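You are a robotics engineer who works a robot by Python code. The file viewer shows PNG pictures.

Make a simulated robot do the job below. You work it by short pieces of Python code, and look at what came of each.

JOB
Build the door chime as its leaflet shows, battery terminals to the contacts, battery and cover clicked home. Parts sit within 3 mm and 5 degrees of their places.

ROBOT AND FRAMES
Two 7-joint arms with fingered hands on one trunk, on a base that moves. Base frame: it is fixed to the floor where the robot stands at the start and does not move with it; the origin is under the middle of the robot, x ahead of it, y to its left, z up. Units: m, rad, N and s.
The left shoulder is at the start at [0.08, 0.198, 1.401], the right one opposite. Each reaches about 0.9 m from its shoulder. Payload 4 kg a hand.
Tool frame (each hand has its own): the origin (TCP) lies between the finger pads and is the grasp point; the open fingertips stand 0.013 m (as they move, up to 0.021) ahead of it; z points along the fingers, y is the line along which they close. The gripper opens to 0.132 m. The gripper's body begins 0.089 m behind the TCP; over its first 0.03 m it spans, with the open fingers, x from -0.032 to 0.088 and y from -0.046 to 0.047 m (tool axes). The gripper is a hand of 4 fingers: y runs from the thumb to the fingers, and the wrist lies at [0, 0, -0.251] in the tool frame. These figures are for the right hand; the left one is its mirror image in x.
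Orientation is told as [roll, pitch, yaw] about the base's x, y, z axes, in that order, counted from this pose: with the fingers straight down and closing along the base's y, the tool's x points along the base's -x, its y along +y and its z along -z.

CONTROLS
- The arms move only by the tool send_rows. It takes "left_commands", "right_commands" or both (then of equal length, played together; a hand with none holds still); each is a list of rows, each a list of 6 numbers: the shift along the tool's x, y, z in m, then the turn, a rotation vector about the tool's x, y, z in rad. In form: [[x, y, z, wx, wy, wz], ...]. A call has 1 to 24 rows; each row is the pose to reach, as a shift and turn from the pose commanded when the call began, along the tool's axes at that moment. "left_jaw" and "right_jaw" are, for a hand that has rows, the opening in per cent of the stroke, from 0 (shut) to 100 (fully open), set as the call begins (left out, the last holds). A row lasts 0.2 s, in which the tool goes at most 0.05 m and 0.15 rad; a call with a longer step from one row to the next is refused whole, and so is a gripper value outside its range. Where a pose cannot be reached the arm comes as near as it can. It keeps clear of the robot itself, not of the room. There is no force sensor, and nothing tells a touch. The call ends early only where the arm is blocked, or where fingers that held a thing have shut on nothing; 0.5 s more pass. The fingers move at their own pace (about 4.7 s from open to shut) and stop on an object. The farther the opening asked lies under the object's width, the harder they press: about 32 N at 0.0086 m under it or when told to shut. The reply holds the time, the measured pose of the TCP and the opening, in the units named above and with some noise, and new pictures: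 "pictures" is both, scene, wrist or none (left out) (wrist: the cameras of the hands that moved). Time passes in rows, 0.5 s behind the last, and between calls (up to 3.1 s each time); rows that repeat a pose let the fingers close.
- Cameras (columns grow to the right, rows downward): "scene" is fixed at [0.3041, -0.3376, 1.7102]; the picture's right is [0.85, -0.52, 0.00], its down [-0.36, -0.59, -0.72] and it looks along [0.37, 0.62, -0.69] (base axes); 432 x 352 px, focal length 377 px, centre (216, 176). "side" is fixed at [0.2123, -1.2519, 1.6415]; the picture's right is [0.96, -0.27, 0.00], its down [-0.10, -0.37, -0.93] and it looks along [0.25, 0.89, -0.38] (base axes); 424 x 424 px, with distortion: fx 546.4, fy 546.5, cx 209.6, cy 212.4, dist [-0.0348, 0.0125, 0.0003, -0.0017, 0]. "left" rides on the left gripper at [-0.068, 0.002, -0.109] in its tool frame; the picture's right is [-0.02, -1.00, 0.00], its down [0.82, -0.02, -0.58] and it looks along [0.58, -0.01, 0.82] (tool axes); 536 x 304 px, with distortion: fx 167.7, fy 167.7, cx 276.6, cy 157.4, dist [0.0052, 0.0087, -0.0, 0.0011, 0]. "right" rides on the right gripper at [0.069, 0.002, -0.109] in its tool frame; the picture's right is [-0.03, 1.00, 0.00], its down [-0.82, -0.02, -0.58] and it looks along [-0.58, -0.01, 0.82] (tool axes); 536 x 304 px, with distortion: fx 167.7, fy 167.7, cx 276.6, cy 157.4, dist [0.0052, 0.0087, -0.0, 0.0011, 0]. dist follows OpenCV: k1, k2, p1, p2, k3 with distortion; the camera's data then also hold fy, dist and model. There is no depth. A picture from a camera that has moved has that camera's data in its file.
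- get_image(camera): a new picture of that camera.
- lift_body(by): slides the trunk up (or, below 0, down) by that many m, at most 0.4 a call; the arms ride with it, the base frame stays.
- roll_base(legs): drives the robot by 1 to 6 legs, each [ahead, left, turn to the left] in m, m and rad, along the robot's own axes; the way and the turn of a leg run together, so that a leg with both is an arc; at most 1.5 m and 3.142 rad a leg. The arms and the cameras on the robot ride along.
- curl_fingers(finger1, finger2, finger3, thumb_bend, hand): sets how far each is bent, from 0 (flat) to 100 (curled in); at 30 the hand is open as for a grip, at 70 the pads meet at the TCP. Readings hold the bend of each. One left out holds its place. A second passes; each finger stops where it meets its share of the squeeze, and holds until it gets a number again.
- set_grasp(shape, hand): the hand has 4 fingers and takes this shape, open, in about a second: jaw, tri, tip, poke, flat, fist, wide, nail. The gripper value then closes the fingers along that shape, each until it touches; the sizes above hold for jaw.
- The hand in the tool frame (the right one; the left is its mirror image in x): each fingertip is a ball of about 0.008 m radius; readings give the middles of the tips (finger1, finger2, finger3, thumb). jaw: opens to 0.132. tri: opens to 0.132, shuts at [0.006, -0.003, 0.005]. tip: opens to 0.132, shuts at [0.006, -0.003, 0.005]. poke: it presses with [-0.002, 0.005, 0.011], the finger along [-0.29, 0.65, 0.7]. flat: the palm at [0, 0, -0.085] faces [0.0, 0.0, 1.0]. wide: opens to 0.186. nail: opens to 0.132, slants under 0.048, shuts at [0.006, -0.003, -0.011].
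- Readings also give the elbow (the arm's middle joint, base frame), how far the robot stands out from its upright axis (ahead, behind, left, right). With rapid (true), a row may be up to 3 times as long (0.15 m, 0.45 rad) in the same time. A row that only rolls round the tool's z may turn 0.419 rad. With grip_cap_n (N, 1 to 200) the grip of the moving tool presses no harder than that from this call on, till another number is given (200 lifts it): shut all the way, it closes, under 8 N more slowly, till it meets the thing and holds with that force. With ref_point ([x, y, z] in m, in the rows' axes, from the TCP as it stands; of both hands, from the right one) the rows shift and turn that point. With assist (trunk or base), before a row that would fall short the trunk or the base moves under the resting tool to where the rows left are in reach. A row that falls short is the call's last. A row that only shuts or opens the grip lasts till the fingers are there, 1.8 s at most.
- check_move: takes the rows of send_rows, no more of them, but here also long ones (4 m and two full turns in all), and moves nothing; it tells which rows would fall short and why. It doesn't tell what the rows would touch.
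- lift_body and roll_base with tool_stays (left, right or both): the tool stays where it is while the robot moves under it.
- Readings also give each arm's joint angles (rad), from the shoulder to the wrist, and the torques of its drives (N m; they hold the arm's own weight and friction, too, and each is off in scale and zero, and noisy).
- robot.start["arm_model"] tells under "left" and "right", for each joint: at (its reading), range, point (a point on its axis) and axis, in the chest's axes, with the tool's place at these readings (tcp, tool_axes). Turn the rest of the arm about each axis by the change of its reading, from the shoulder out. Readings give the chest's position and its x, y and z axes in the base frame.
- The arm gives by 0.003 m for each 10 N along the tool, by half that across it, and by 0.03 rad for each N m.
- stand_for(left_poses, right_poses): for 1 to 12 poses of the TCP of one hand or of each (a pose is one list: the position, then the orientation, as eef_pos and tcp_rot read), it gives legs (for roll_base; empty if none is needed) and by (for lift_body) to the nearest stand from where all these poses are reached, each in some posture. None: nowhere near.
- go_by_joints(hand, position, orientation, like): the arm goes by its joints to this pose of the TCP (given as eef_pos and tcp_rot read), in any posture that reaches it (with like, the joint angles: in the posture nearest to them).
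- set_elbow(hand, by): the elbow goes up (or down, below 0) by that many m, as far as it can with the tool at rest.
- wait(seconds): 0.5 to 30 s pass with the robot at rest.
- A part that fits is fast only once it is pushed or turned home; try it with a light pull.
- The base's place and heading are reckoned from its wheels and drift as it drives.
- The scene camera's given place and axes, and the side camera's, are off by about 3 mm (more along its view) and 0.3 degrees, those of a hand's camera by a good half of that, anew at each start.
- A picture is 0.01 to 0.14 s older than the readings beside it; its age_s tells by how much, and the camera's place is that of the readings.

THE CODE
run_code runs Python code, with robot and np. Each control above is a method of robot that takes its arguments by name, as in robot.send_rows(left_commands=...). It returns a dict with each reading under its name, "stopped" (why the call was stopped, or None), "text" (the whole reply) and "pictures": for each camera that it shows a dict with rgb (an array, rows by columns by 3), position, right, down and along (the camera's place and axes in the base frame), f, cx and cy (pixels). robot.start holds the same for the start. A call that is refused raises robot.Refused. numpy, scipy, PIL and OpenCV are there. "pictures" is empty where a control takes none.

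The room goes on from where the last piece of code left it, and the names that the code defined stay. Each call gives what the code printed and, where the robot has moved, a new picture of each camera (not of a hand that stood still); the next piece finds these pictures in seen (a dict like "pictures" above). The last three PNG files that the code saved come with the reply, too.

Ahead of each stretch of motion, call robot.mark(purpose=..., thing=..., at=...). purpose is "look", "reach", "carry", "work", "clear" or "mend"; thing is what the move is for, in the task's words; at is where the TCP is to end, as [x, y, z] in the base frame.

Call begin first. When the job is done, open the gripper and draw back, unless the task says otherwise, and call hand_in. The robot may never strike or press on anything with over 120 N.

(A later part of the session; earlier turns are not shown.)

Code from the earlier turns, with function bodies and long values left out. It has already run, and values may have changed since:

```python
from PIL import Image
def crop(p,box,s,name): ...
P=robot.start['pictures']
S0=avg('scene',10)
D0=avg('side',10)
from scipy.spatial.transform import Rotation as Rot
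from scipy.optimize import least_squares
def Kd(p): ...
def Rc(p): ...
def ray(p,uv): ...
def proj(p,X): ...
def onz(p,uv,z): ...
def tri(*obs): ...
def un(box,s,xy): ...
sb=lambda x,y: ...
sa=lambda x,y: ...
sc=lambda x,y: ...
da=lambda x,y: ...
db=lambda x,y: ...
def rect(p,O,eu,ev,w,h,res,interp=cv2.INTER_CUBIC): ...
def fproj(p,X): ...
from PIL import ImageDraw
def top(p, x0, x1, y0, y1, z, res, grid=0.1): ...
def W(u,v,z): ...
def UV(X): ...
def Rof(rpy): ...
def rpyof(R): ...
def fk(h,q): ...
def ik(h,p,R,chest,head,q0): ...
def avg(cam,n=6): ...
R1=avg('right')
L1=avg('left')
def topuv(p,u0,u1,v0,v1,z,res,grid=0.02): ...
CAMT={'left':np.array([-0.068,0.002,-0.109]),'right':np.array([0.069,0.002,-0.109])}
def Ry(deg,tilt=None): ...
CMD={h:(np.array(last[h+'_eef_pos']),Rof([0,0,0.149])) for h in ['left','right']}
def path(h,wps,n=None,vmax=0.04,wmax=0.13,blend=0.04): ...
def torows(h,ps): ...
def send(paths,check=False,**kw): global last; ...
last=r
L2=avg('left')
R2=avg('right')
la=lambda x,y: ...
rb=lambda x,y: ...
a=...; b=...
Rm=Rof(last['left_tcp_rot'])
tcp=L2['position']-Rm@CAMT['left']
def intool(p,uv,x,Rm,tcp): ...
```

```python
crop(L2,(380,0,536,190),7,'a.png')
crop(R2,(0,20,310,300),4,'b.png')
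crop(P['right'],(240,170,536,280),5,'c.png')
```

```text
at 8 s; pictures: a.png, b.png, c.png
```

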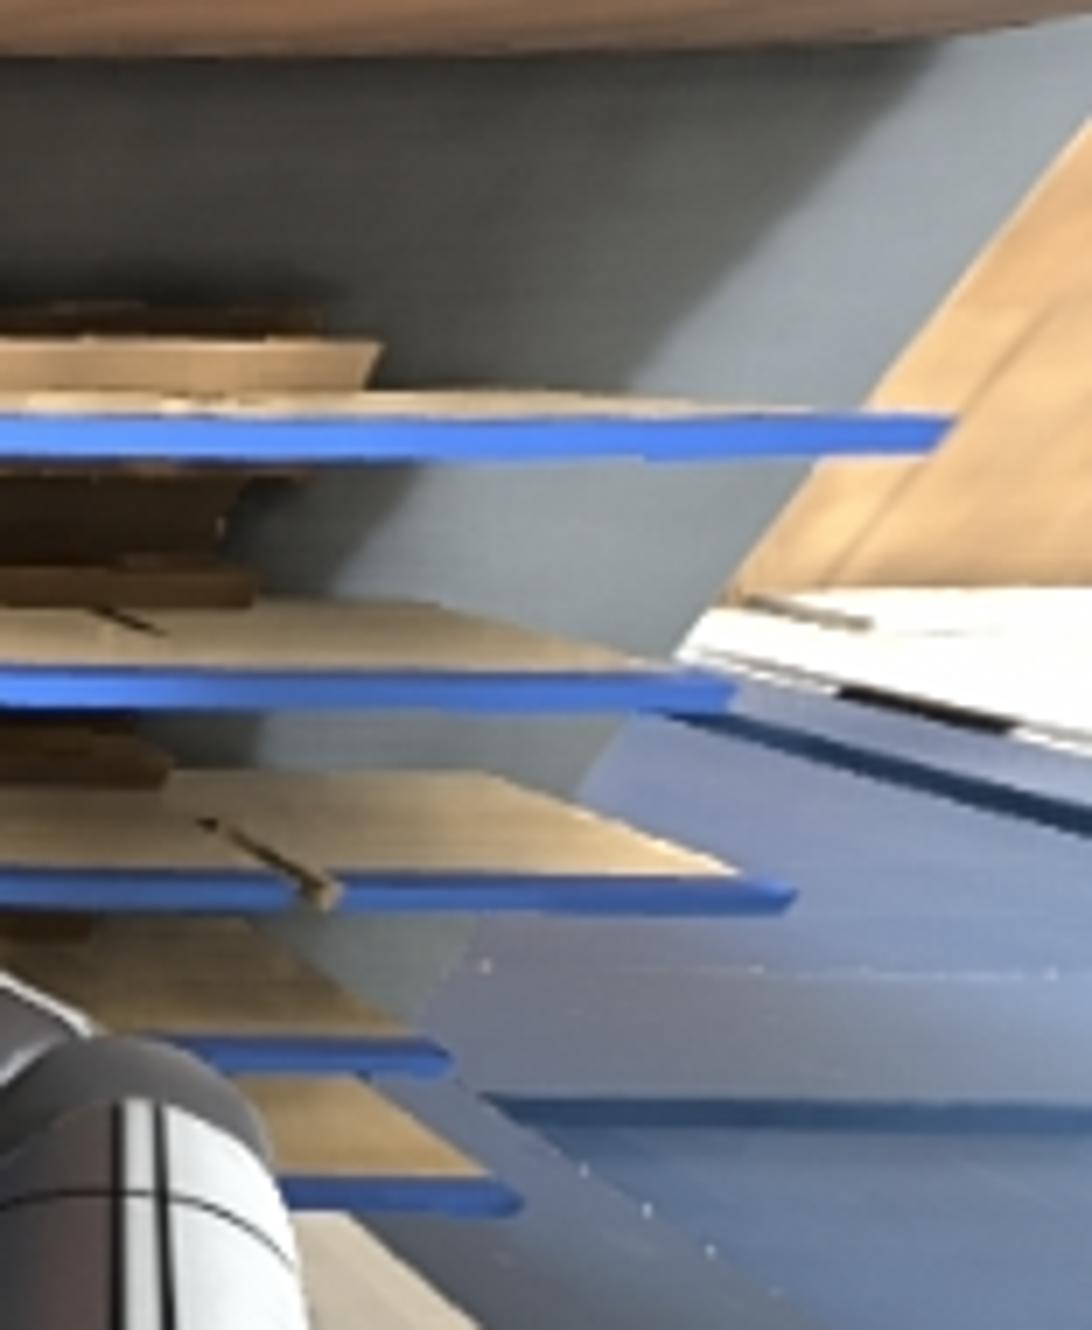

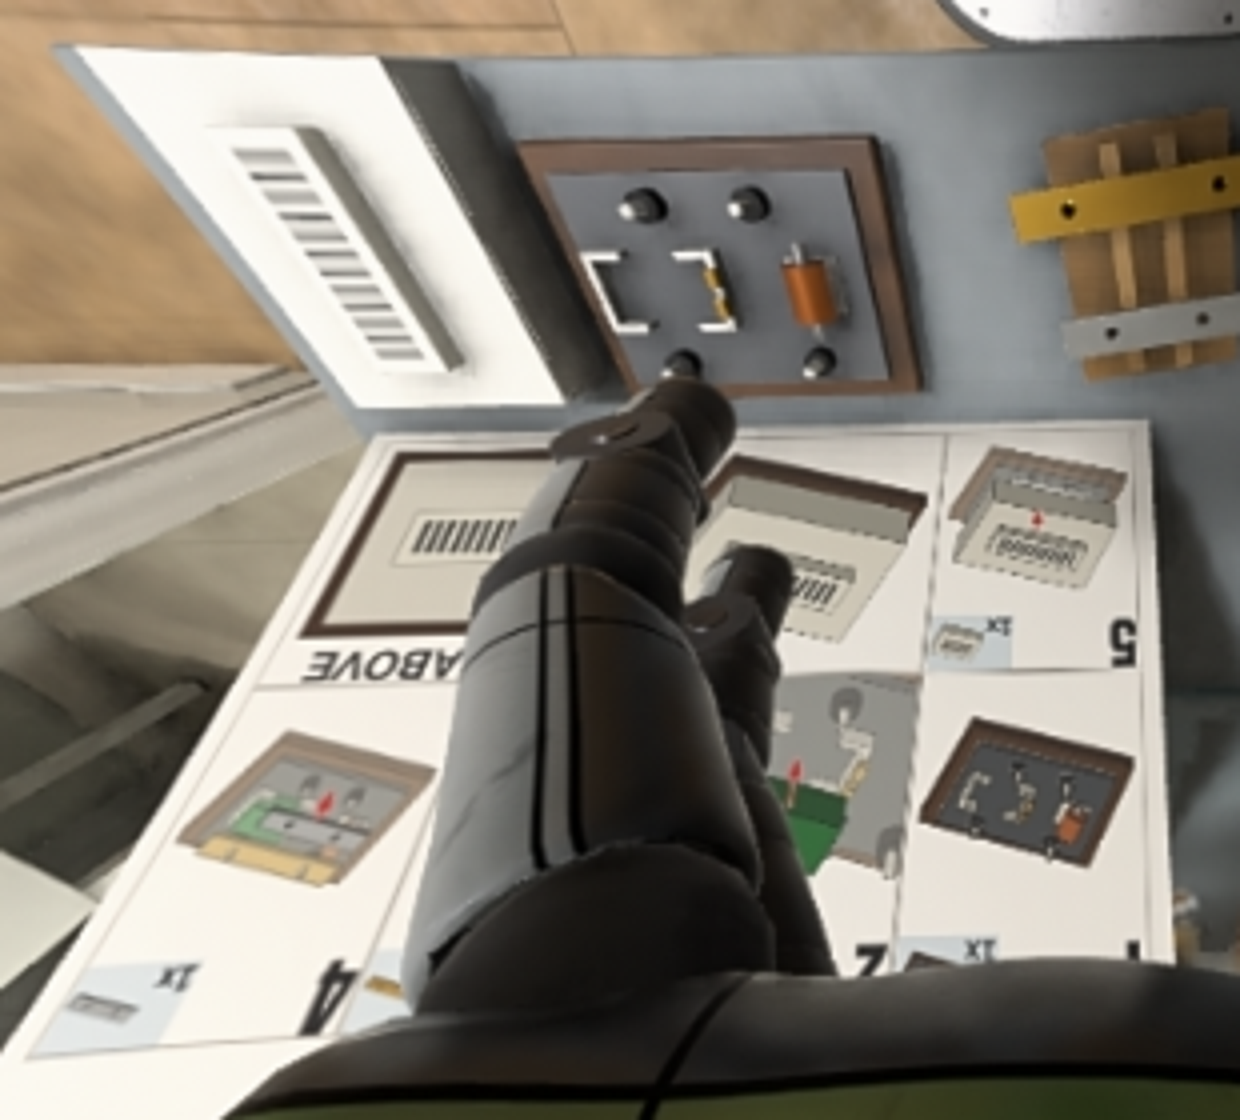

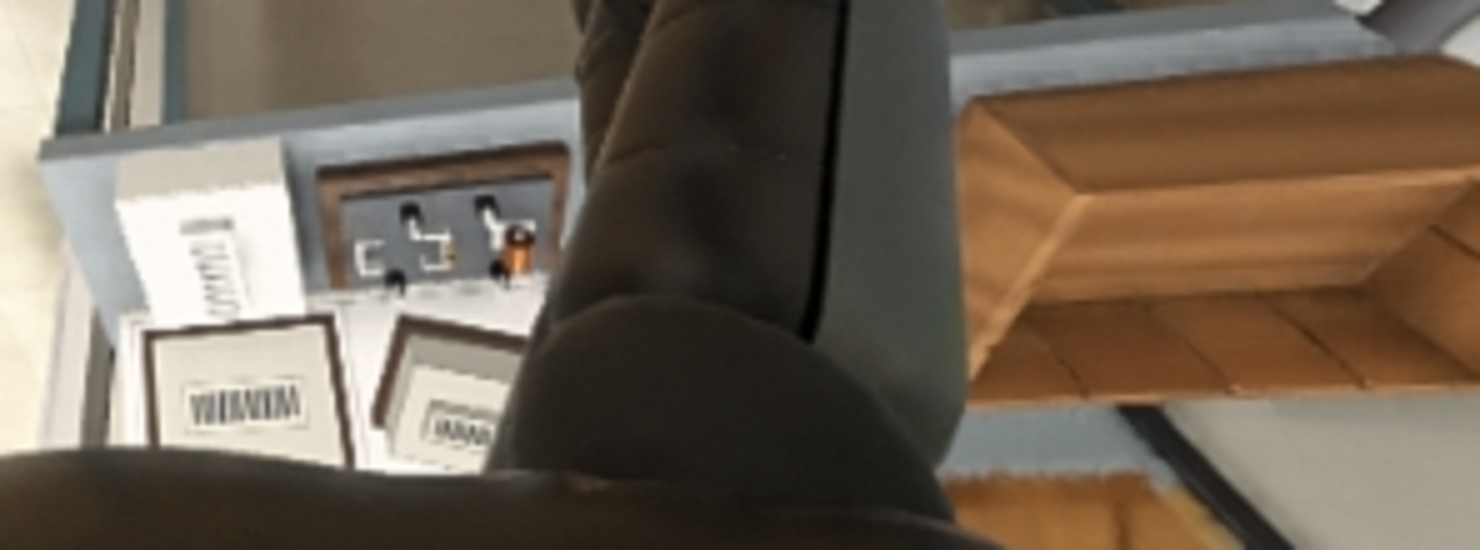

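```python
VIEW={'S0':(S0,'scene',True),'D0':(D0,'side',True),'R0':(P['right'],'right',True),'R1':(R1,'right',False),'L1':(L1,'left',False),'L2':(L2,'left',False)}
OBS=[]
def ob(view,box,s,**pts):
    for k,xy in pts.items(): OBS.append((k,view,np.array(un(box,s,xy))))
ob('S0',(170,180),6,cov1=(517,662),cov2=(735,490),cov3=(912,648),cov4=(693,845),base1=(308,403),base2=(478,283),pin1=(416,410),pin2=(484,477),pin3=(509,320),pin4=(611,410),bh1=(140,194),bh2=(243,263),sh1=(243,142),sh2=(305,187))
ob('S0',(220,105),6,tabFR=(1018,915),lTL=(303,68),lTR=(1107,567),lBL=(55,585),lBR=(705,1148))
ob('S0',(90,80),7,tabNL=(42,385),tr1=(590,768),tr2=(970,553),tr3=(250,443),tr4=(610,282),tr1b=(603,868),tr2b=(968,655),d1L=(80,283),d1R=(512,103),d3R=(582,153),d3L=(142,343),d5L=(268,377),d5R=(600,230),d4L=(235,345),d4R=(562,203))
ob('D0',(190,160),6,tabFR=(1110,822),tabNR=(420,1012),lTL=(556,55),lTR=(1040,318),lBL=(305,525),lBR=(720,895),cov1=(275,772),cov2=(520,722),cov3=(628,820),cov4=(375,880),base1=(180,648),pin1=(262,632),pin2=(301,668),pin3=(369,595),pin4=(433,655))
ob('D0',(135,155),8,tabNL=(60,348),tr1=(466,560),tr2=(917,478),tr3=(235,342),tr4=(650,280),tr1b=(468,703),d1L=(122,228),d1R=(608,160),d3R=(663,197),d3L=(165,268),d5L=(273,302),d5R=(654,246),d4L=(253,282),d4R=(626,227),bh2=(660,797),sh1=(702,715),sh2=(760,757))
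ob('R0',(240,170),5,tabNR=(38,162),tr1=(1075,193),tr1b=(972,100),cov1=(286,180),cov4=(115,200))
ob('R1',(115,35),6,bh1=(1141,186),bh2=(912,222),sh1=(1115,387),sh2=(978,409),base1=(614,115),base2=(684,495),pin1=(410,220),pin2=(245,222),pin3=(522,467),lBL=(1035,538))
ob('R1',(0,20),4,tabNR=(54,44),cov4=(75,47),cov1=(380,58),cov2=(566,403),cov3=(355,407),lBR=(375,434))
ob('R1',(320,30),6,tr1b=(168,122),tr2b=(50,762),tr2=(95,865),tr1=(262,162),slotA=(163,683),slotB=(217,472))
ob('R1',(436,130),8,d3R=(640,487),d4R=(608,394),d5R=(465,397),d5Rb=(348,326),batFO=(510,468),batNOb=(352,403))
ob('L1',(0,0),5,tr3=(1228,845),d5L=(1064,742),d4L=(947,740),d3s2=(625,252))
ob('L1',(380,0),7,bh1=(511,1024),bh2=(809,1002),sh1=(697,810),sh2=(931,787),slotA=(815,505),slotB=(510,908))
ob('L2',(380,0),7,d5L=(948,435),d4L=(733,697),d3L=(790,902),d1L=(520,1207))
ob('L2',(100,0),4,d5R=(778,241),d4R=(765,386),d3R=(640,499),d1R=(647,674),d5Rb=(762,213),batFO=(541,566),d3s2=(1053,509))
ob('L2',(220,100),18,batNOb=(425,228))
def adj(view,cal):
    p,cam,old=VIEW[view][:3];return adjp(p,cam,cal,old,cal.get(view))
def adjp(p,cam,cal,old=False,extra=None):
    c=cal[cam];R=Rc(p);pos=np.array(p['position'])+R@c[:3];R=R@Rot.from_rotvec(c[3:6]).as_matrix()
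    if old:
        d=cal['drift'];Q=Rot.from_euler('z',d[2]).as_matrix();o=np.array([.36,.27,0]);pos=Q@(pos-o)+o+[d[0],d[1],0];R=Q@R
    if extra is not None: pos=pos+extra[:3];R=Rot.from_rotvec(extra[3:]).as_matrix()@R
    q=dict(p);q.update(position=pos,right=R[:,0],down=R[:,1],along=R[:,2]);return q
SAMEZ=[['tabFR','tabNR','tabNL','tr1b','tr2b','batNOb'],['tr1','tr2','tr3','tr4','slotA','slotB'],['d1L','d1R','d3L','d3R','d4L','d4R','d5L','d5R','d3s2'],['cov1','cov2','cov3','cov4'],['pin1','pin2','pin3','pin4'],['bh1','bh2','sh1','sh2']]
SIG={}
def bundle(show=True):
    names=sorted({o[0] for o in OBS});X0={}
    for n in names:
        oo=[(VIEW[v][0],uv) for k,v,uv in OBS if k==n]
        X0[n]=tri(*oo)[0] if len(oo)>1 else onz(*oo[0],0.84)
    cams=['scene','side','left','right'];vs=[v for v in VIEW if VIEW[v][1] in('left','right')]
    sg=np.r_[[.003,.003,.005,.005,.005,.005]*2,[.0017,.0017,.003,.004,.004,.003]*2,[.008,.008,.008],[.0006,.0006,.0006,.001,.001,.001]*len(vs)]
    idx={n:i for i,n in enumerate(names)}
    by={v:([idx[k] for k,w,uv in OBS if w==v],np.array([uv for k,w,uv in OBS if w==v]),np.array([SIG.get((k,v),0.5) for k,w,uv in OBS if w==v])) for v in VIEW}
    def unpack(x):
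        y=x[:len(sg)]*sg;cal={c:y[6*i:6*i+6] for i,c in enumerate(cams)};cal['drift']=y[24:27]
        for i,v in enumerate(vs): cal[v]=y[27+6*i:33+6*i]
        return cal,x[len(sg):].reshape(-1,3)
    def f(x):
        cal,X=unpack(x);res=[x[:len(sg)]]
        for v,(ii,uv,s) in by.items():
            if len(ii): res.append(((fproj(adj(v,cal),X[ii])-uv)/s[:,None]).ravel())
        for g in SAMEZ:
            z=X[[idx[n] for n in g if n in idx],2];res.append((z-z.mean())/0.0005)
        return np.concatenate(res)
    s=least_squares(f,np.r_[np.zeros(len(sg)),np.array([X0[n] for n in names]).ravel()],loss='soft_l1',f_scale=2,x_scale='jac')
    cal,X=unpack(s.x)
    if show:
        for k,v in cal.items(): print(k,v)
        for n in names: print(n,UV(X[idx[n]]),[(v,round(float(np.linalg.norm(fproj(adj(v,cal),X[idx[n]])[0]-uv)),1)) for k,v,uv in OBS if k==n])
    return cal,{n:X[idx[n]] for n in names}
CAL,PT=bundle()
```

```text
scene [ 0.0016  0.0009 -0.0017  0.0014  0.0002  0.0009]
side [-0.     -0.0011 -0.001  -0.0044  0.0011 -0.0001]
left [-0.0006 -0.0008  0.     -0.0006  0.0017 -0.0014]
right [ 0.0016 -0.0001 -0.0008  0.001  -0.0015 -0.0002]
drift [ 0.0006 -0.0014  0.0021]
R0 [-0.      0.0001 -0.      0.0001  0.0001  0.0001]
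R1 [-0.      0.0001  0.     -0.0002 -0.0001 -0.0001]
L1 [-0.0001  0.      0.0003 -0.0001  0.0001  0.0002]
L2 [ 0.0001 -0.0001 -0.0003 -0.0001 -0.0001 -0.0001]
base1 [0.664  0.0922 0.8322] [('S0', 0.3), ('D0', 0.2), ('R1', 0.3)]
base2 [0.7739 0.0916 0.8345] [('S0', 0.1), ('R1', 0.1)]
batFO [0.9904 0.7747 0.8325] [('R1', 0.2), ('L2', 0.2)]
batNOb [0.9749 0.7309 0.8186] [('R1', 0.1), ('L2', 0.0)]
bh1 [0.6845 0.2412 0.8342] [('S0', 1.3), ('R1', 0.1), ('L1', 0.5)]
bh2 [0.6927 0.1747 0.8341] [('S0', 0.2), ('D0', 0.4), ('R1', 0.4), ('L1', 0.2)]
cov1 [ 0.6369 -0.0744  0.8531] [('S0', 0.2), ('D0', 0.4), ('R0', 0.3), ('R1', 0.1)]
cov2 [ 0.7699 -0.0756  0.8528] [('S0', 0.1), ('D0', 0.5), ('R1', 0.1)]
cov3 [ 0.7694 -0.1758  0.853 ] [('S0', 0.2), ('D0', 0.6), ('R1', 0.6)]
cov4 [ 0.6365 -0.1751  0.853 ] [('S0', 0.4), ('D0', 0.2), ('R0', 0.3), ('R1', 0.2)]
d1L [0.6667 0.7882 0.885 ] [('S0', 0.2), ('D0', 0.1), ('L2', 0.1)]
d1R [0.9433 0.7881 0.8851] [('S0', 0.2), ('D0', 0.2), ('L2', 0.1)]
d3L [0.6667 0.72   0.8851] [('S0', 0.4), ('D0', 0.3), ('L2', 0.0)]
d3R [0.9439 0.7203 0.885 ] [('S0', 0.2), ('D0', 0.1), ('R1', 0.2), ('L2', 0.3)]
d3s2 [0.8195 0.7202 0.8852] [('L1', 0.4), ('L2', 0.5)]
d4L [0.7012 0.6864 0.8852] [('S0', 0.2), ('D0', 0.3), ('L1', 0.3), ('L2', 0.0)]
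d4R [0.9086 0.6866 0.885 ] [('S0', 0.3), ('D0', 0.2), ('R1', 0.0), ('L2', 0.1)]
d5L [0.7009 0.6524 0.8851] [('S0', 0.3), ('D0', 0.1), ('L1', 0.2), ('L2', 0.1)]
d5R [0.9083 0.6525 0.8852] [('S0', 0.4), ('D0', 0.0), ('R1', 0.4), ('L2', 0.1)]
d5Rb [0.91   0.6488 0.859 ] [('R1', 1.5), ('L2', 0.6)]
lBL [0.7984 0.2125 0.8223] [('S0', 0.3), ('D0', 0.1), ('R1', 0.2)]
lBR [ 0.7974 -0.2099  0.8251] [('S0', 0.4), ('D0', 0.4), ('R1', 0.1)]
lTL [0.9493 0.2132 1.0828] [('S0', 0.4), ('D0', 0.4)]
lTR [ 0.9452 -0.21    1.086 ] [('S0', 0.1), ('D0', 0.2)]
pin1 [0.6851 0.0411 0.8624] [('S0', 0.2), ('D0', 0.4), ('R1', 0.2)]
pin2 [ 0.6849 -0.0034  0.8624] [('S0', 0.3), ('D0', 0.6), ('R1', 0.3)]
pin3 [0.7532 0.0519 0.8624] [('S0', 0.2), ('D0', 0.4), ('R1', 0.1)]
pin4 [ 0.7534 -0.0152  0.8623] [('S0', 0.1), ('D0', 0.2)]
sh1 [0.7419 0.2373 0.8341] [('S0', 0.6), ('D0', 0.1), ('R1', 0.4), ('L1', 0.0)]
sh2 [0.7475 0.1931 0.834 ] [('S0', 0.4), ('D0', 0.2), ('R1', 0.2), ('L1', 0.1)]
slotA [0.8096 0.3228 0.8874] [('R1', 0.5), ('L1', 0.2)]
slotB [0.7421 0.3233 0.8874] [('R1', 0.6), ('L1', 0.4)]
tabFR [ 1.0095 -0.2273  0.8187] [('S0', 0.2), ('D0', 0.4)]
tabNL [0.6365 0.8067 0.8185] [('S0', 0.3), ('D0', 0.4)]
tabNR [ 0.6353 -0.2241  0.8181] [('D0', 1.2), ('R0', 0.6), ('R1', 0.4)]
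tr1 [0.6686 0.3153 0.887 ] [('S0', 0.9), ('D0', 0.6), ('R0', 0.8), ('R1', 0.7)]
tr1b [0.6657 0.3158 0.819 ] [('S0', 0.6), ('D0', 0.5), ('R0', 1.3), ('R1', 0.8)]
tr2 [0.8855 0.3154 0.8875] [('S0', 0.2), ('D0', 0.6), ('R1', 0.4)]
tr2b [0.8884 0.3165 0.8186] [('S0', 0.4), ('R1', 0.3)]
tr3 [0.665  0.6065 0.8873] [('S0', 0.1), ('D0', 0.3), ('L1', 0.0)]
tr4 [0.8828 0.6037 0.8873] [('S0', 0.2), ('D0', 0.3)]
at 8 s; pictures: none, as the robot has not moved
```

```python
L2c=adj('L2',CAL);R1c=adj('R1',CAL);S0c=adj('S0',CAL);D0c=adj('D0',CAL)
ZT=0.8187
def boxpts(x):
    u,v,a,l,w,h=x;el=np.array([np.sin(a),np.cos(a)]);ew=np.array([np.cos(a),-np.sin(a)])
    return {n1+n2+n3:W(*(np.array([u,v])+s1*l/2*el+s2*w/2*ew),ZT+s3*h) for n1,s1 in [('F',1),('N',-1)] for n2,s2 in [('O',1),('I',-1)] for n3,s3 in [('t',1),('b',0)]}
oo=[(L2c,k,un((220,100),18,xy)) for k,xy in dict(NOb=(425,228),NIb=(690,330),NIt=(674,405),FIt=(552,824),FOt=(277,738)).items()]
oo+=[(R1c,k,un((436,130),8,xy)) for k,xy in dict(NOb=(350,403),NOt=(398,436),FOt=(512,468)).items()]
s=least_squares(lambda x:np.concatenate([fproj(p,boxpts(x)[k])[0]-uv for p,k,uv in oo]),[.97,.755,.3,.046,.026,.017],x_scale='jac')
print(s.x,np.degrees(s.x[2]),s.fun);BAT=s.x
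for k,v in boxpts(BAT).items(): print(k,UV(v))
# wall corner: vertical line in scene / side / R1
def hray(p,uv):
    o,v=ray(p,uv);return UV(o)[:2],UV(v)[:2]
for p,uv in [(S0c,un((150,85),20,(525,200))),(D0c,un((135,155),8,(735,150))),(R1c,un((436,130),8,(700,620)))]:
    o,v=hray(p,uv);print([(vv,round(o[0]+v[0]*(vv-o[1])/v[1],4)) for vv in (0.84,0.86,0.88,0.9)])
for xy in [(380,0),(392,0),(440,380),(462,380)]: print([UV(onz(L2c,un((100,0),4,xy),z)).round(3) for z in (0.1,ZT)])
crop(D0,(140,290,310,424),7,'a.png')
```

```text
[0.9708 0.7564 0.3257 0.0443 0.025  0.0149] 18.660025716491674 [-0.3962  0.2737  0.318  -0.1175  0.3487 -0.4866 -0.4269 -0.2012 -0.0634  0.0417  0.3629  0.2569  0.3527  0.0858  0.0284 -0.0793]
FOt [0.9897 0.7733 0.8336]
FOb [0.9897 0.7733 0.8187]
FIt [0.966  0.7814 0.8336]
FIb [0.966  0.7814 0.8187]
NOt [0.9755 0.7314 0.8336]
NOb [0.9755 0.7314 0.8187]
NIt [0.9518 0.7394 0.8336]
NIb [0.9518 0.7394 0.8187]
[(0.84, np.float64(1.0394)), (0.86, np.float64(1.0522)), (0.88, np.float64(1.0651)), (0.9, np.float64(1.078))]
[(0.84, np.float64(1.0439)), (0.86, np.float64(1.0535)), (0.88, np.float64(1.0632)), (0.9, np.float64(1.0728))]
[(0.84, np.float64(1.0395)), (0.86, np.float64(1.0517)), (0.88, np.float64(1.0639)), (0.9, np.float64(1.0761))]
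[array([1.274, 0.518, 0.1  ]), array([1.017, 0.605, 0.819])]
[array([1.262, 0.517, 0.1  ]), array([1.013, 0.605, 0.819])]
[array([1.293, 0.903, 0.1  ]), array([1.022, 0.706, 0.819])]
[array([1.262, 0.902, 0.1  ]), array([1.014, 0.705, 0.819])]
at 8 s; pictures: a.png
```

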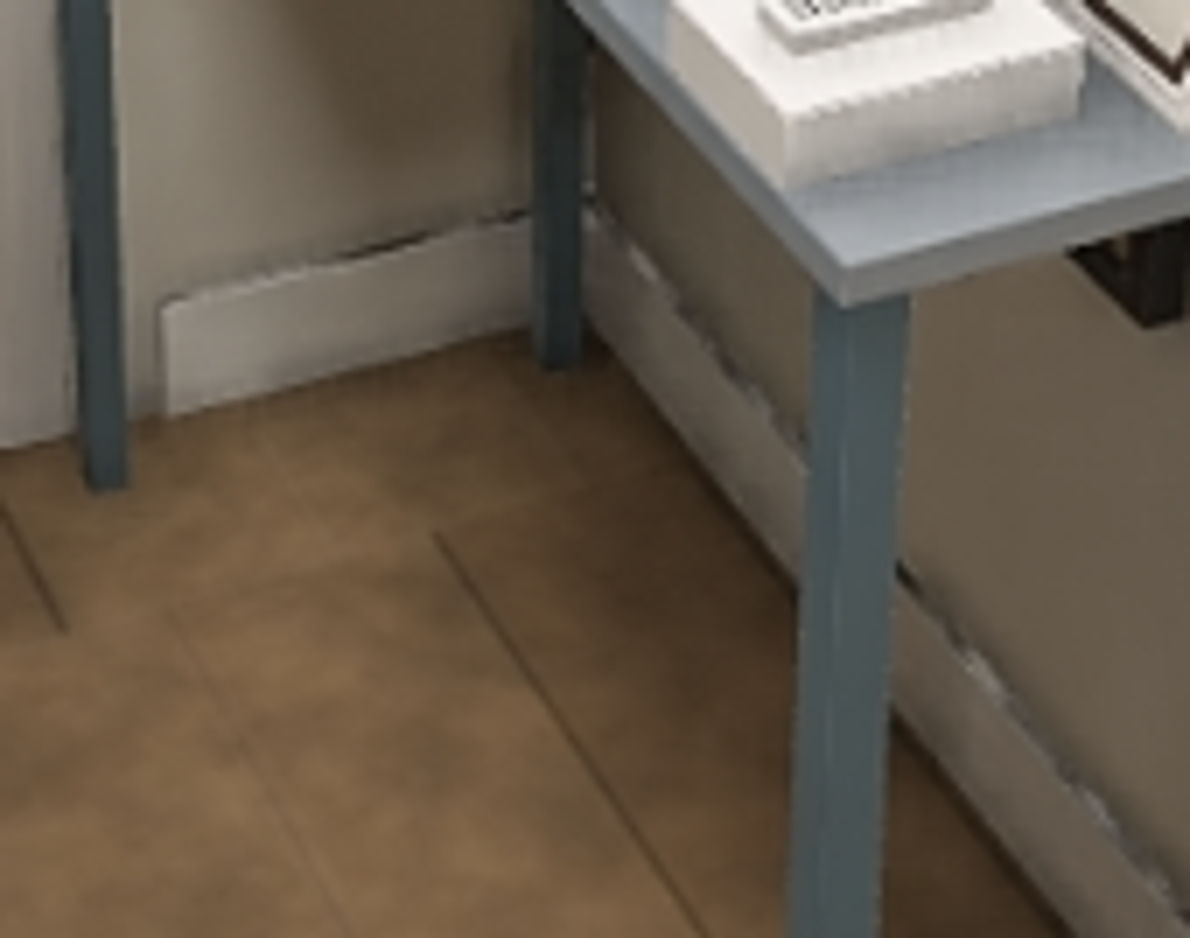

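```python
def toolcam(p,h):
    # nominal camera in the tool frame
    q=dict(p)
    if h=='left': q.update(position=CAMT[h],right=RCT[h][:,0],down=RCT[h][:,1],along=RCT[h][:,2])
    else: q.update(position=CAMT[h],right=RCT[h][:,0],down=RCT[h][:,1],along=RCT[h][:,2])
    return q
RCT={}
RCT['left']=Rot.from_matrix([Rof(robot.start['left_tcp_rot']).T@Rc(P['left']),Rof([0,0.002,0.15]).T@Rc(L1),Rof(last['left_tcp_rot']).T@Rc(L2)]).mean().as_matrix()
RCT['right']=Rot.from_matrix([Rof(robot.start['right_tcp_rot']).T@Rc(P['right']),Rof([-.002,0.003,0.149]).T@Rc(R1),Rof(last['right_tcp_rot']).T@Rc(R2)]).mean().as_matrix()
print(RCT)
def circ(p,c,r,n=60):
    c=np.array(c,float);d=c-p['position'];L=np.linalg.norm(d);d/=L
    a=np.cross(d,[0,1,0.1]);a/=np.linalg.norm(a);b=np.cross(d,a);t=np.linspace(0,2*np.pi,n)
    rr=r*L/np.sqrt(L*L-r*r)
    return c+rr*(np.cos(t)[:,None]*a+np.sin(t)[:,None]*b)
def overlay(p,box,s,lines,name=None,col=(255,0,0),gamma=1):
    x0,y0,x1,y1=box
    a=(np.asarray(p['rgb'],float)/255)**gamma*255
    im=Image.fromarray(a.astype(np.uint8)[y0:y1,x0:x1]).resize(((x1-x0)*s,(y1-y0)*s),Image.BICUBIC);d=ImageDraw.Draw(im)
    for L in lines:
        uv=(fproj(p,np.array(L))+0.5-[x0,y0])*s
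        if len(uv)==1: d.ellipse([uv[0,0]-2,uv[0,1]-2,uv[0,0]+2,uv[0,1]+2],fill=col)
        else: d.line([tuple(x) for x in uv],fill=col)
    if name: im.save(name)
    return im
t2=toolcam(L2,'left')
overlay(t2,(185,100,365,190),8,[circ(t2,[sx*.018,sy*.0331,.005],.008) for sx in(1,-1) for sy in (1,-1)],'a.png')
t1=toolcam(L1,'left')
a=overlay(t1,(115,95,215,195),7,[circ(t1,[sx*.018,sy*.074,.005],.008) for sx in(1,-1) for sy in (1,-1)])
b=overlay(t1,(340,95,440,195),7,[circ(t1,[sx*.018,sy*.074,.005],.008) for sx in(1,-1) for sy in (1,-1)])
Image.fromarray(np.hstack([np.array(a),np.array(b)])).save('b.png')
crop(R1,(135,55,225,125),14,'c.png')
```

```text
{'left': array([[-0.024 ,  0.8159,  0.5777],
       [-0.9997, -0.0195, -0.014 ],
       [-0.0002, -0.5779,  0.8161]]), 'right': array([[-0.0246, -0.8158, -0.5778],
       [ 0.9997, -0.0193, -0.0153],
       [ 0.0013, -0.578 ,  0.8161]])}
at 8 s; pictures: a.png, b.png, c.png
```

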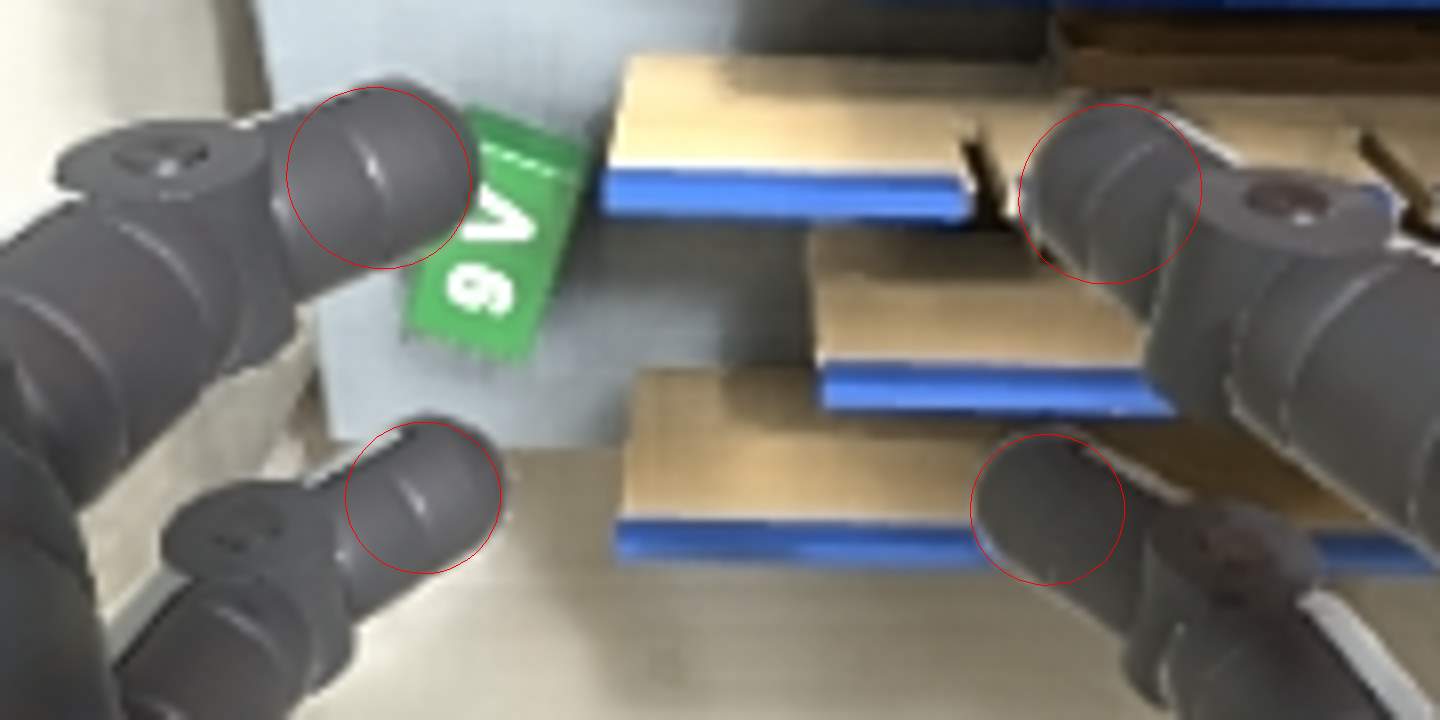

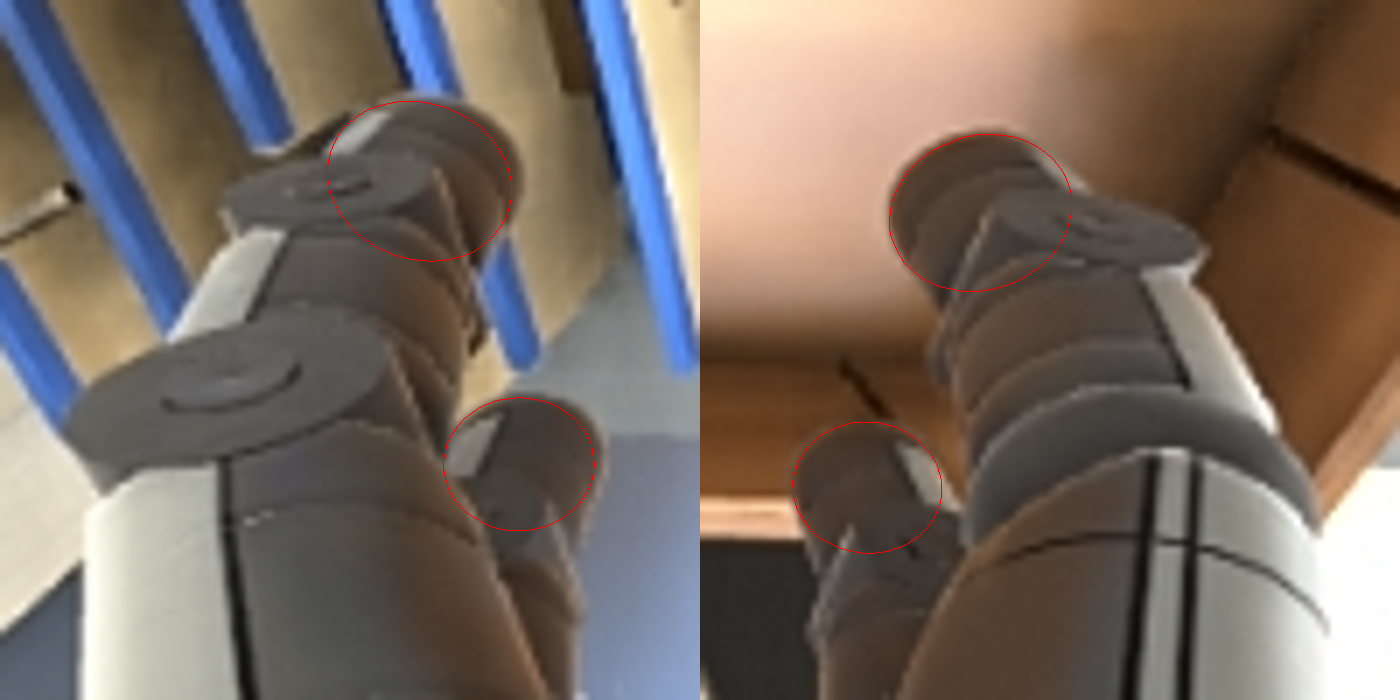

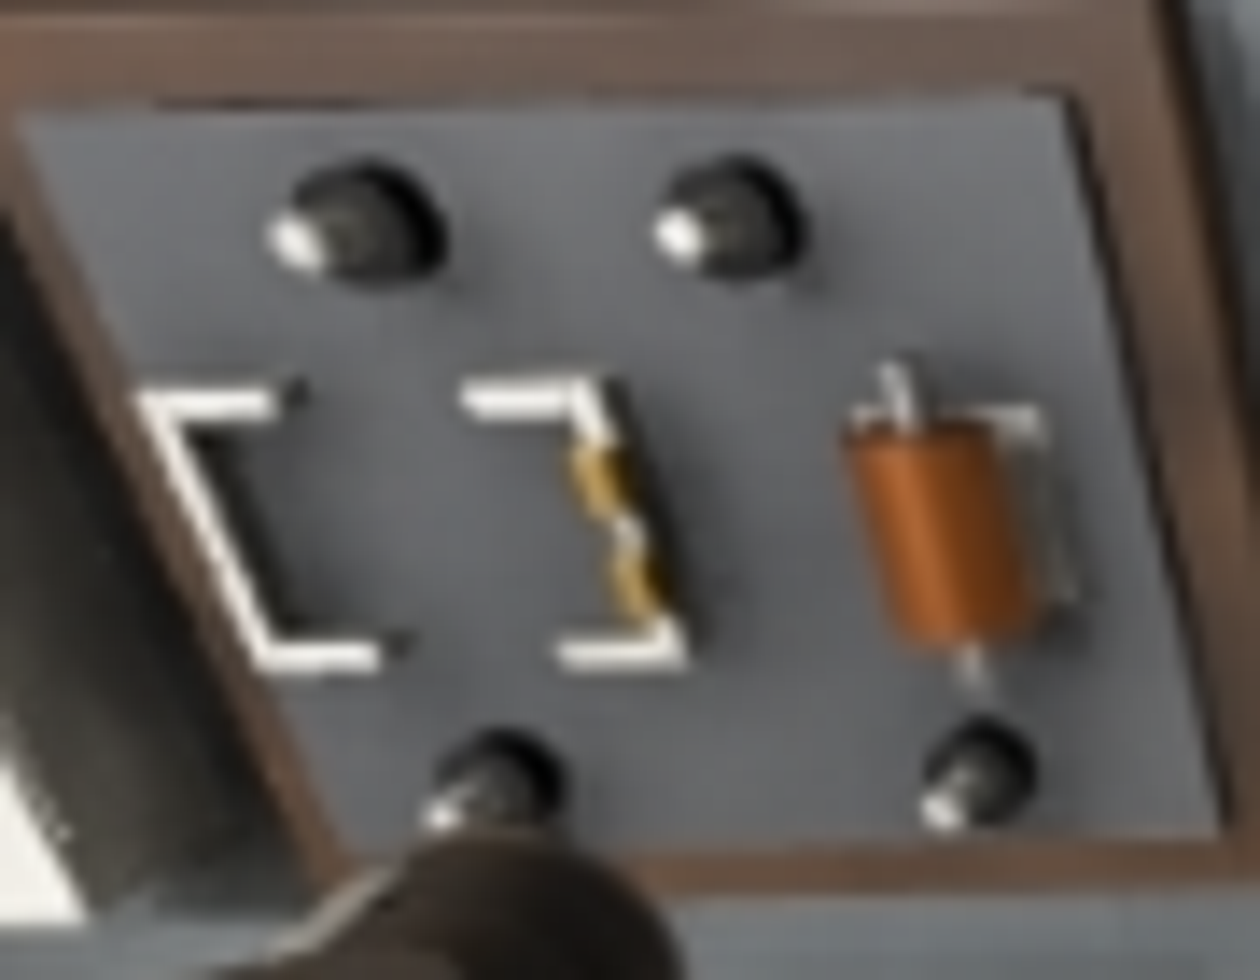

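```python
def onx(p,uv,x):
    o,v=ray(p,uv);return o+v*(x-o[0])/v[0]
TCL=dict(t2);TCL['position']=CAMT['left']+RCT['left']@np.array([-0.0007,0.0005,0])
A=lambda x,y:un((185,100),8,(x,y));B1=lambda x,y:un((115,95),7,(x,y));B2=lambda x,y:un((340,95),7,(x-700,y))
for w in (0.009,0.010):
    print('w',w)
    for n,uv,x in [('55 f1 dip',A(160,157),-.018-w),('  edge',A(55,175),-.018-w),('  edge',A(266,145),-.018-w),('55 f2 dip',A(245,530),.018-w),('  edge',A(160,545),.018-w),('55 th dip',A(1290,205),-.018-w),('55 f3 dip',A(1235,550),.018-w),
      ('55 f1 pip',un((100,0),4,(260,590)),-.019-w),(' edge',un((100,0),4,(170,605)),-.019-w),('55 th out',un((100,0),4,(1268,640)),-.018),
      ('30 f1 dip',B1(330,190),-.018-w),('30 f1 pip',B1(232,380),-.019-w),('30 th dip',B2(1100,225),-.018-w)]:
        print(n,onx(TCL,uv,x))
C=lambda x,y:(R1c,un((135,55),14,(x,y)))
crop(S0,(218,222,292,288),16,'a.png');crop(D0,(216,252,280,292),18,'b.png')
overlay(L2c,(240,95,330,180),11,[[W(.944,v,.885),W(.85,v,.885)] for v in (.7173,.7233,.785,.791)]+[[W(.9085,v,.885),W(.85,v,.885)] for v in (.751,.757)],'c.png')
```

```text
w 0.009
55 f1 dip [-0.027   0.0451 -0.0136]
  edge [-0.027   0.0514 -0.0173]
  edge [-0.027   0.038  -0.0108]
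55 f2 dip [ 0.009   0.0456 -0.0131]
  edge [ 0.009   0.0525 -0.0155]
55 th dip [-0.027  -0.0389 -0.0178]
55 f3 dip [ 0.009  -0.0448 -0.0133]
55 f1 pip [-0.028   0.0503 -0.0472]
 edge [-0.028   0.0578 -0.0505]
55 th out [-0.018  -0.0706 -0.0387]
30 f1 dip [-0.027   0.0676 -0.0187]
30 f1 pip [-0.028   0.0564 -0.0489]
30 th dip [-0.027  -0.0683 -0.0186]
w 0.01
55 f1 dip [-0.028   0.0441 -0.016 ]
  edge [-0.028   0.0502 -0.0196]
  edge [-0.028   0.0371 -0.0132]
55 f2 dip [ 0.008   0.0451 -0.0144]
  edge [ 0.008   0.0518 -0.0167]
55 th dip [-0.028  -0.0379 -0.0201]
55 f3 dip [ 0.008  -0.0442 -0.0146]
55 f1 pip [-0.029   0.0491 -0.0488]
 edge [-0.029   0.0564 -0.052 ]
55 th out [-0.018  -0.0706 -0.0387]
30 f1 dip [-0.028  0.066 -0.021]
30 f1 pip [-0.029   0.0551 -0.0504]
30 th dip [-0.028  -0.0665 -0.0208]
at 8 s; pictures: a.png, b.png, c.png
```

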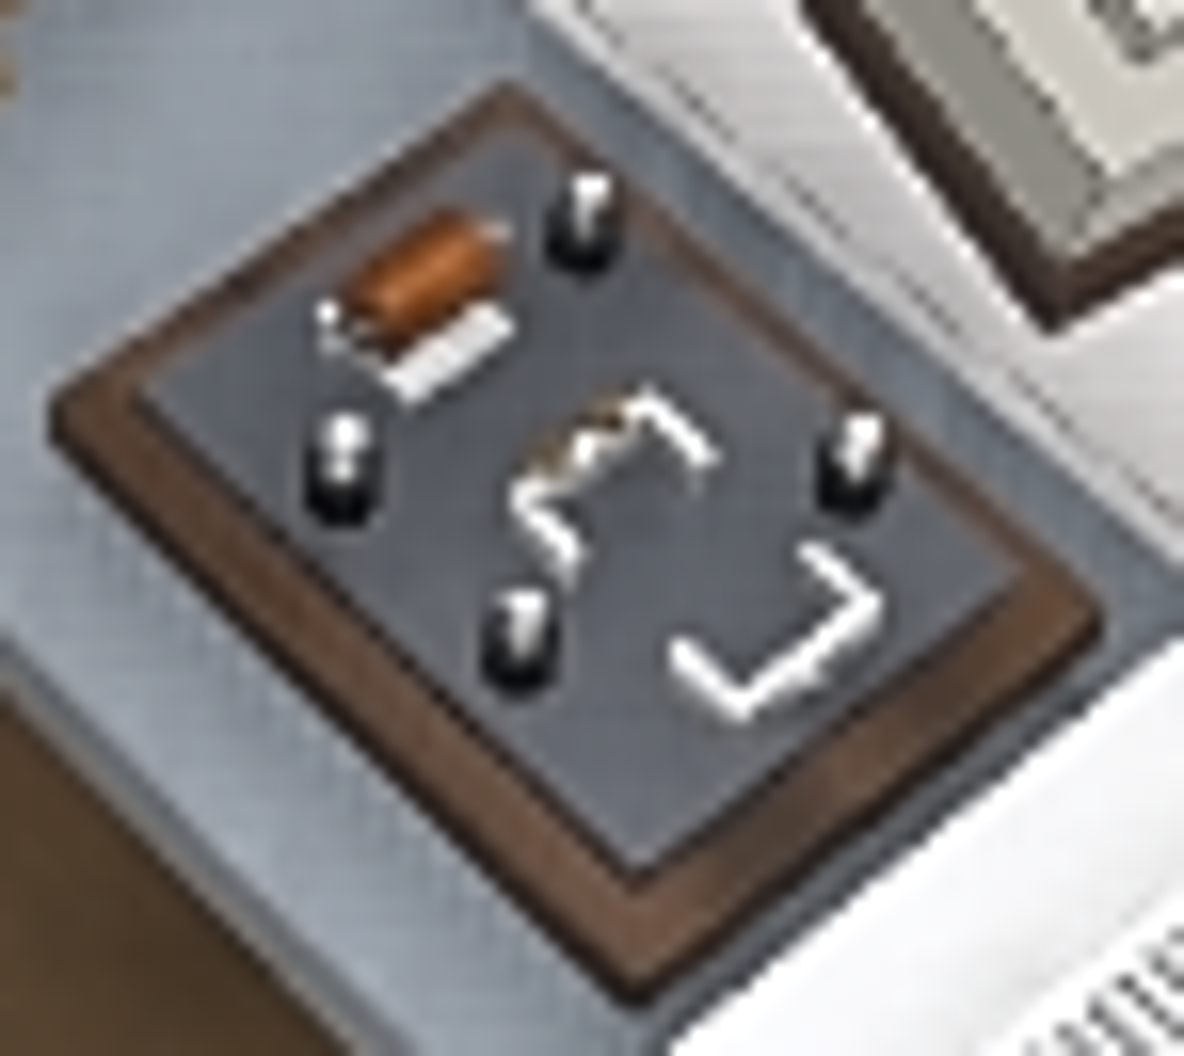

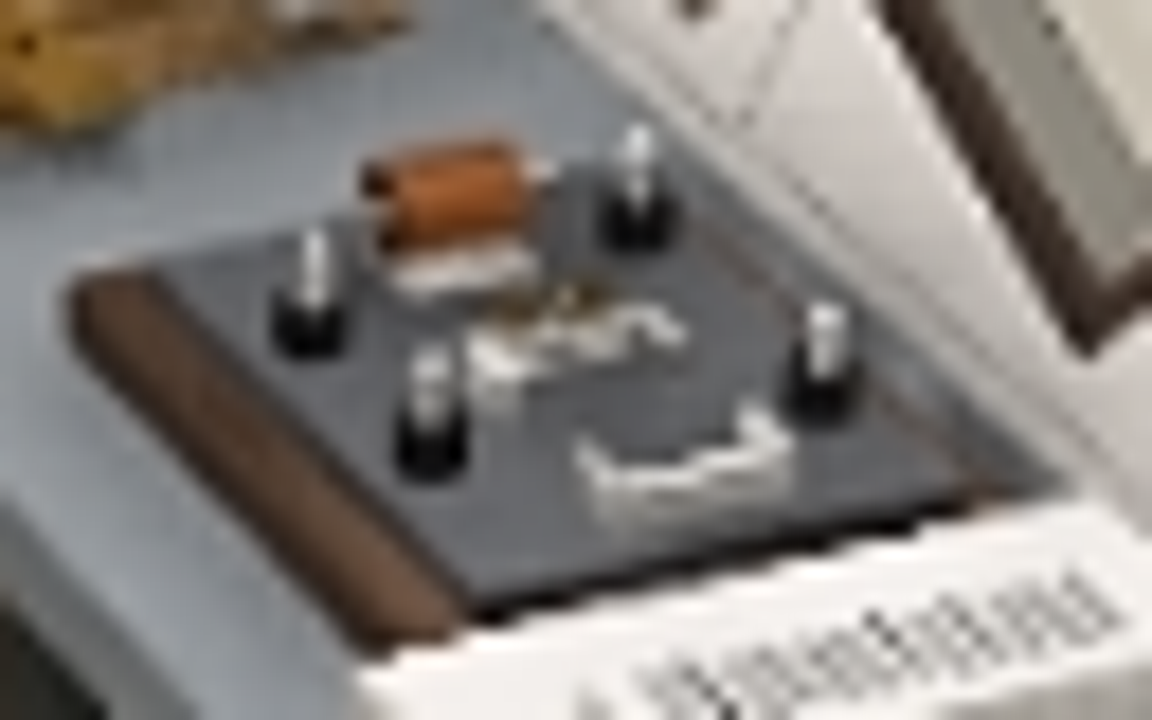

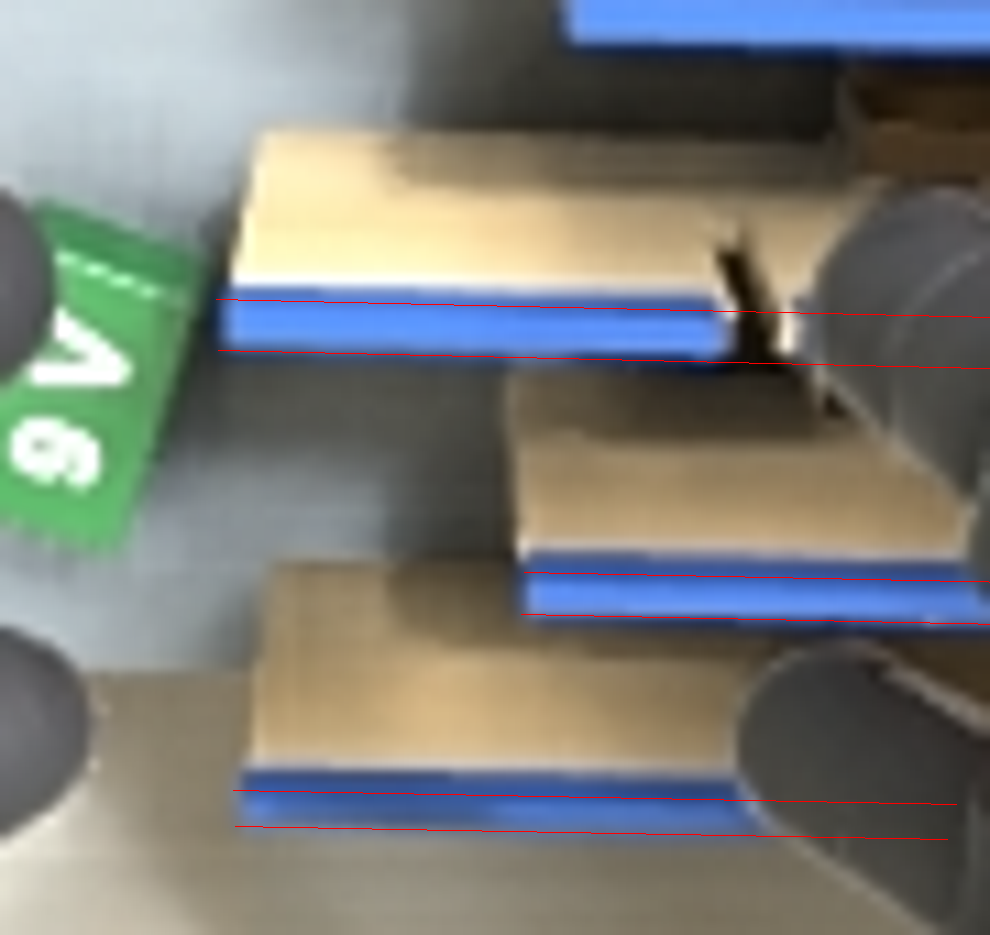

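```python
ob('S0',(218,222),16,hNL=(522,493),hFL=(643,400),hNR=(738,705),hFR=(868,598),plNL=(135,388),plFL=(510,125),plFR=(1025,572),plNR=(637,872),base3=(1102,608),base4=(635,987),hNLe=(572,555),hFLe=(708,462),hNRe=(675,648),hFRe=(805,545))
ob('D0',(216,252),18,hNR=(610,484),hFR=(780,442),plNL=(160,265),plNR=(470,595),plFR=(985,480),hNL=(475,340),hFL=(640,305))
ob('R1',(135,55),14,hNL=(580,398),hFL=(672,655),hNR=(155,405),hFR=(268,657),plNL=(1060,97),plFL=(1220,836),plNR=(15,113),hNLe=(466,400),hFLe=(560,653),hNRe=(272,403),hFRe=(378,657))
SAMEZ+=[['hNL','hFL','hNR','hFR','hNLe','hFLe','hNRe','hFRe'],['plNL','plFL','plFR','plNR'],['base1','base2','base3','base4']]
OBS[:]=[o for o in OBS if o[0]!='d5Rb']
CAL,PT=bundle(False)
for n in PT:
    if n[0]=='h' or n[:2] in('pl','pi','ba'): print(n,UV(PT[n]))
L2c=adj('L2',CAL);R1c=adj('R1',CAL);S0c=adj('S0',CAL);D0c=adj('D0',CAL)
def cyl(u,v,r,z,n=40):
    t=np.linspace(0,2*np.pi,n);return [W(u+r*np.cos(a),v+r*np.sin(a),z) for a in t]
ls=[]
for k in ['pin1','pin2','pin3','pin4']:
    u,v,_=UV(PT[k]);ls+=[cyl(u,v,.006,.836),cyl(u,v,.006,.848),cyl(u,v,.002,.864)]
overlay(D0c,(216,252,280,292),18,ls,'a.png');overlay(R1c,(135,55,225,125),14,ls,'b.png');overlay(adj('R0',CAL),(295,190,360,235),18,ls,'c.png')
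```

```text
base1 [0.6638 0.0924 0.8327]
base2 [0.7743 0.0917 0.8329]
base3 [ 0.7745 -0.0549  0.8328]
base4 [ 0.6628 -0.0557  0.8328]
batFO [0.9905 0.775  0.8324]
batNOb [0.975  0.7312 0.8184]
hFL [0.7353 0.0176 0.8505]
hFLe [0.7349 0.0025 0.8504]
hFR [ 0.7347 -0.0353  0.8506]
hFRe [ 0.735  -0.0211  0.8505]
hNL [0.7043 0.0171 0.8505]
hNLe [0.7039 0.003  0.8505]
hNR [ 0.7038 -0.0355  0.8505]
hNRe [ 0.704  -0.0212  0.8505]
pin1 [0.685  0.0413 0.8623]
pin2 [ 0.6848 -0.0031  0.8623]
pin3 [0.7531 0.0521 0.8623]
pin4 [ 0.7535 -0.0148  0.8622]
plFL [0.7649 0.0812 0.8405]
plFR [ 0.7664 -0.0444  0.8405]
plNL [0.6741 0.0812 0.8404]
plNR [ 0.6736 -0.0436  0.8406]
at 8 s; pictures: a.png, b.png, c.png
```

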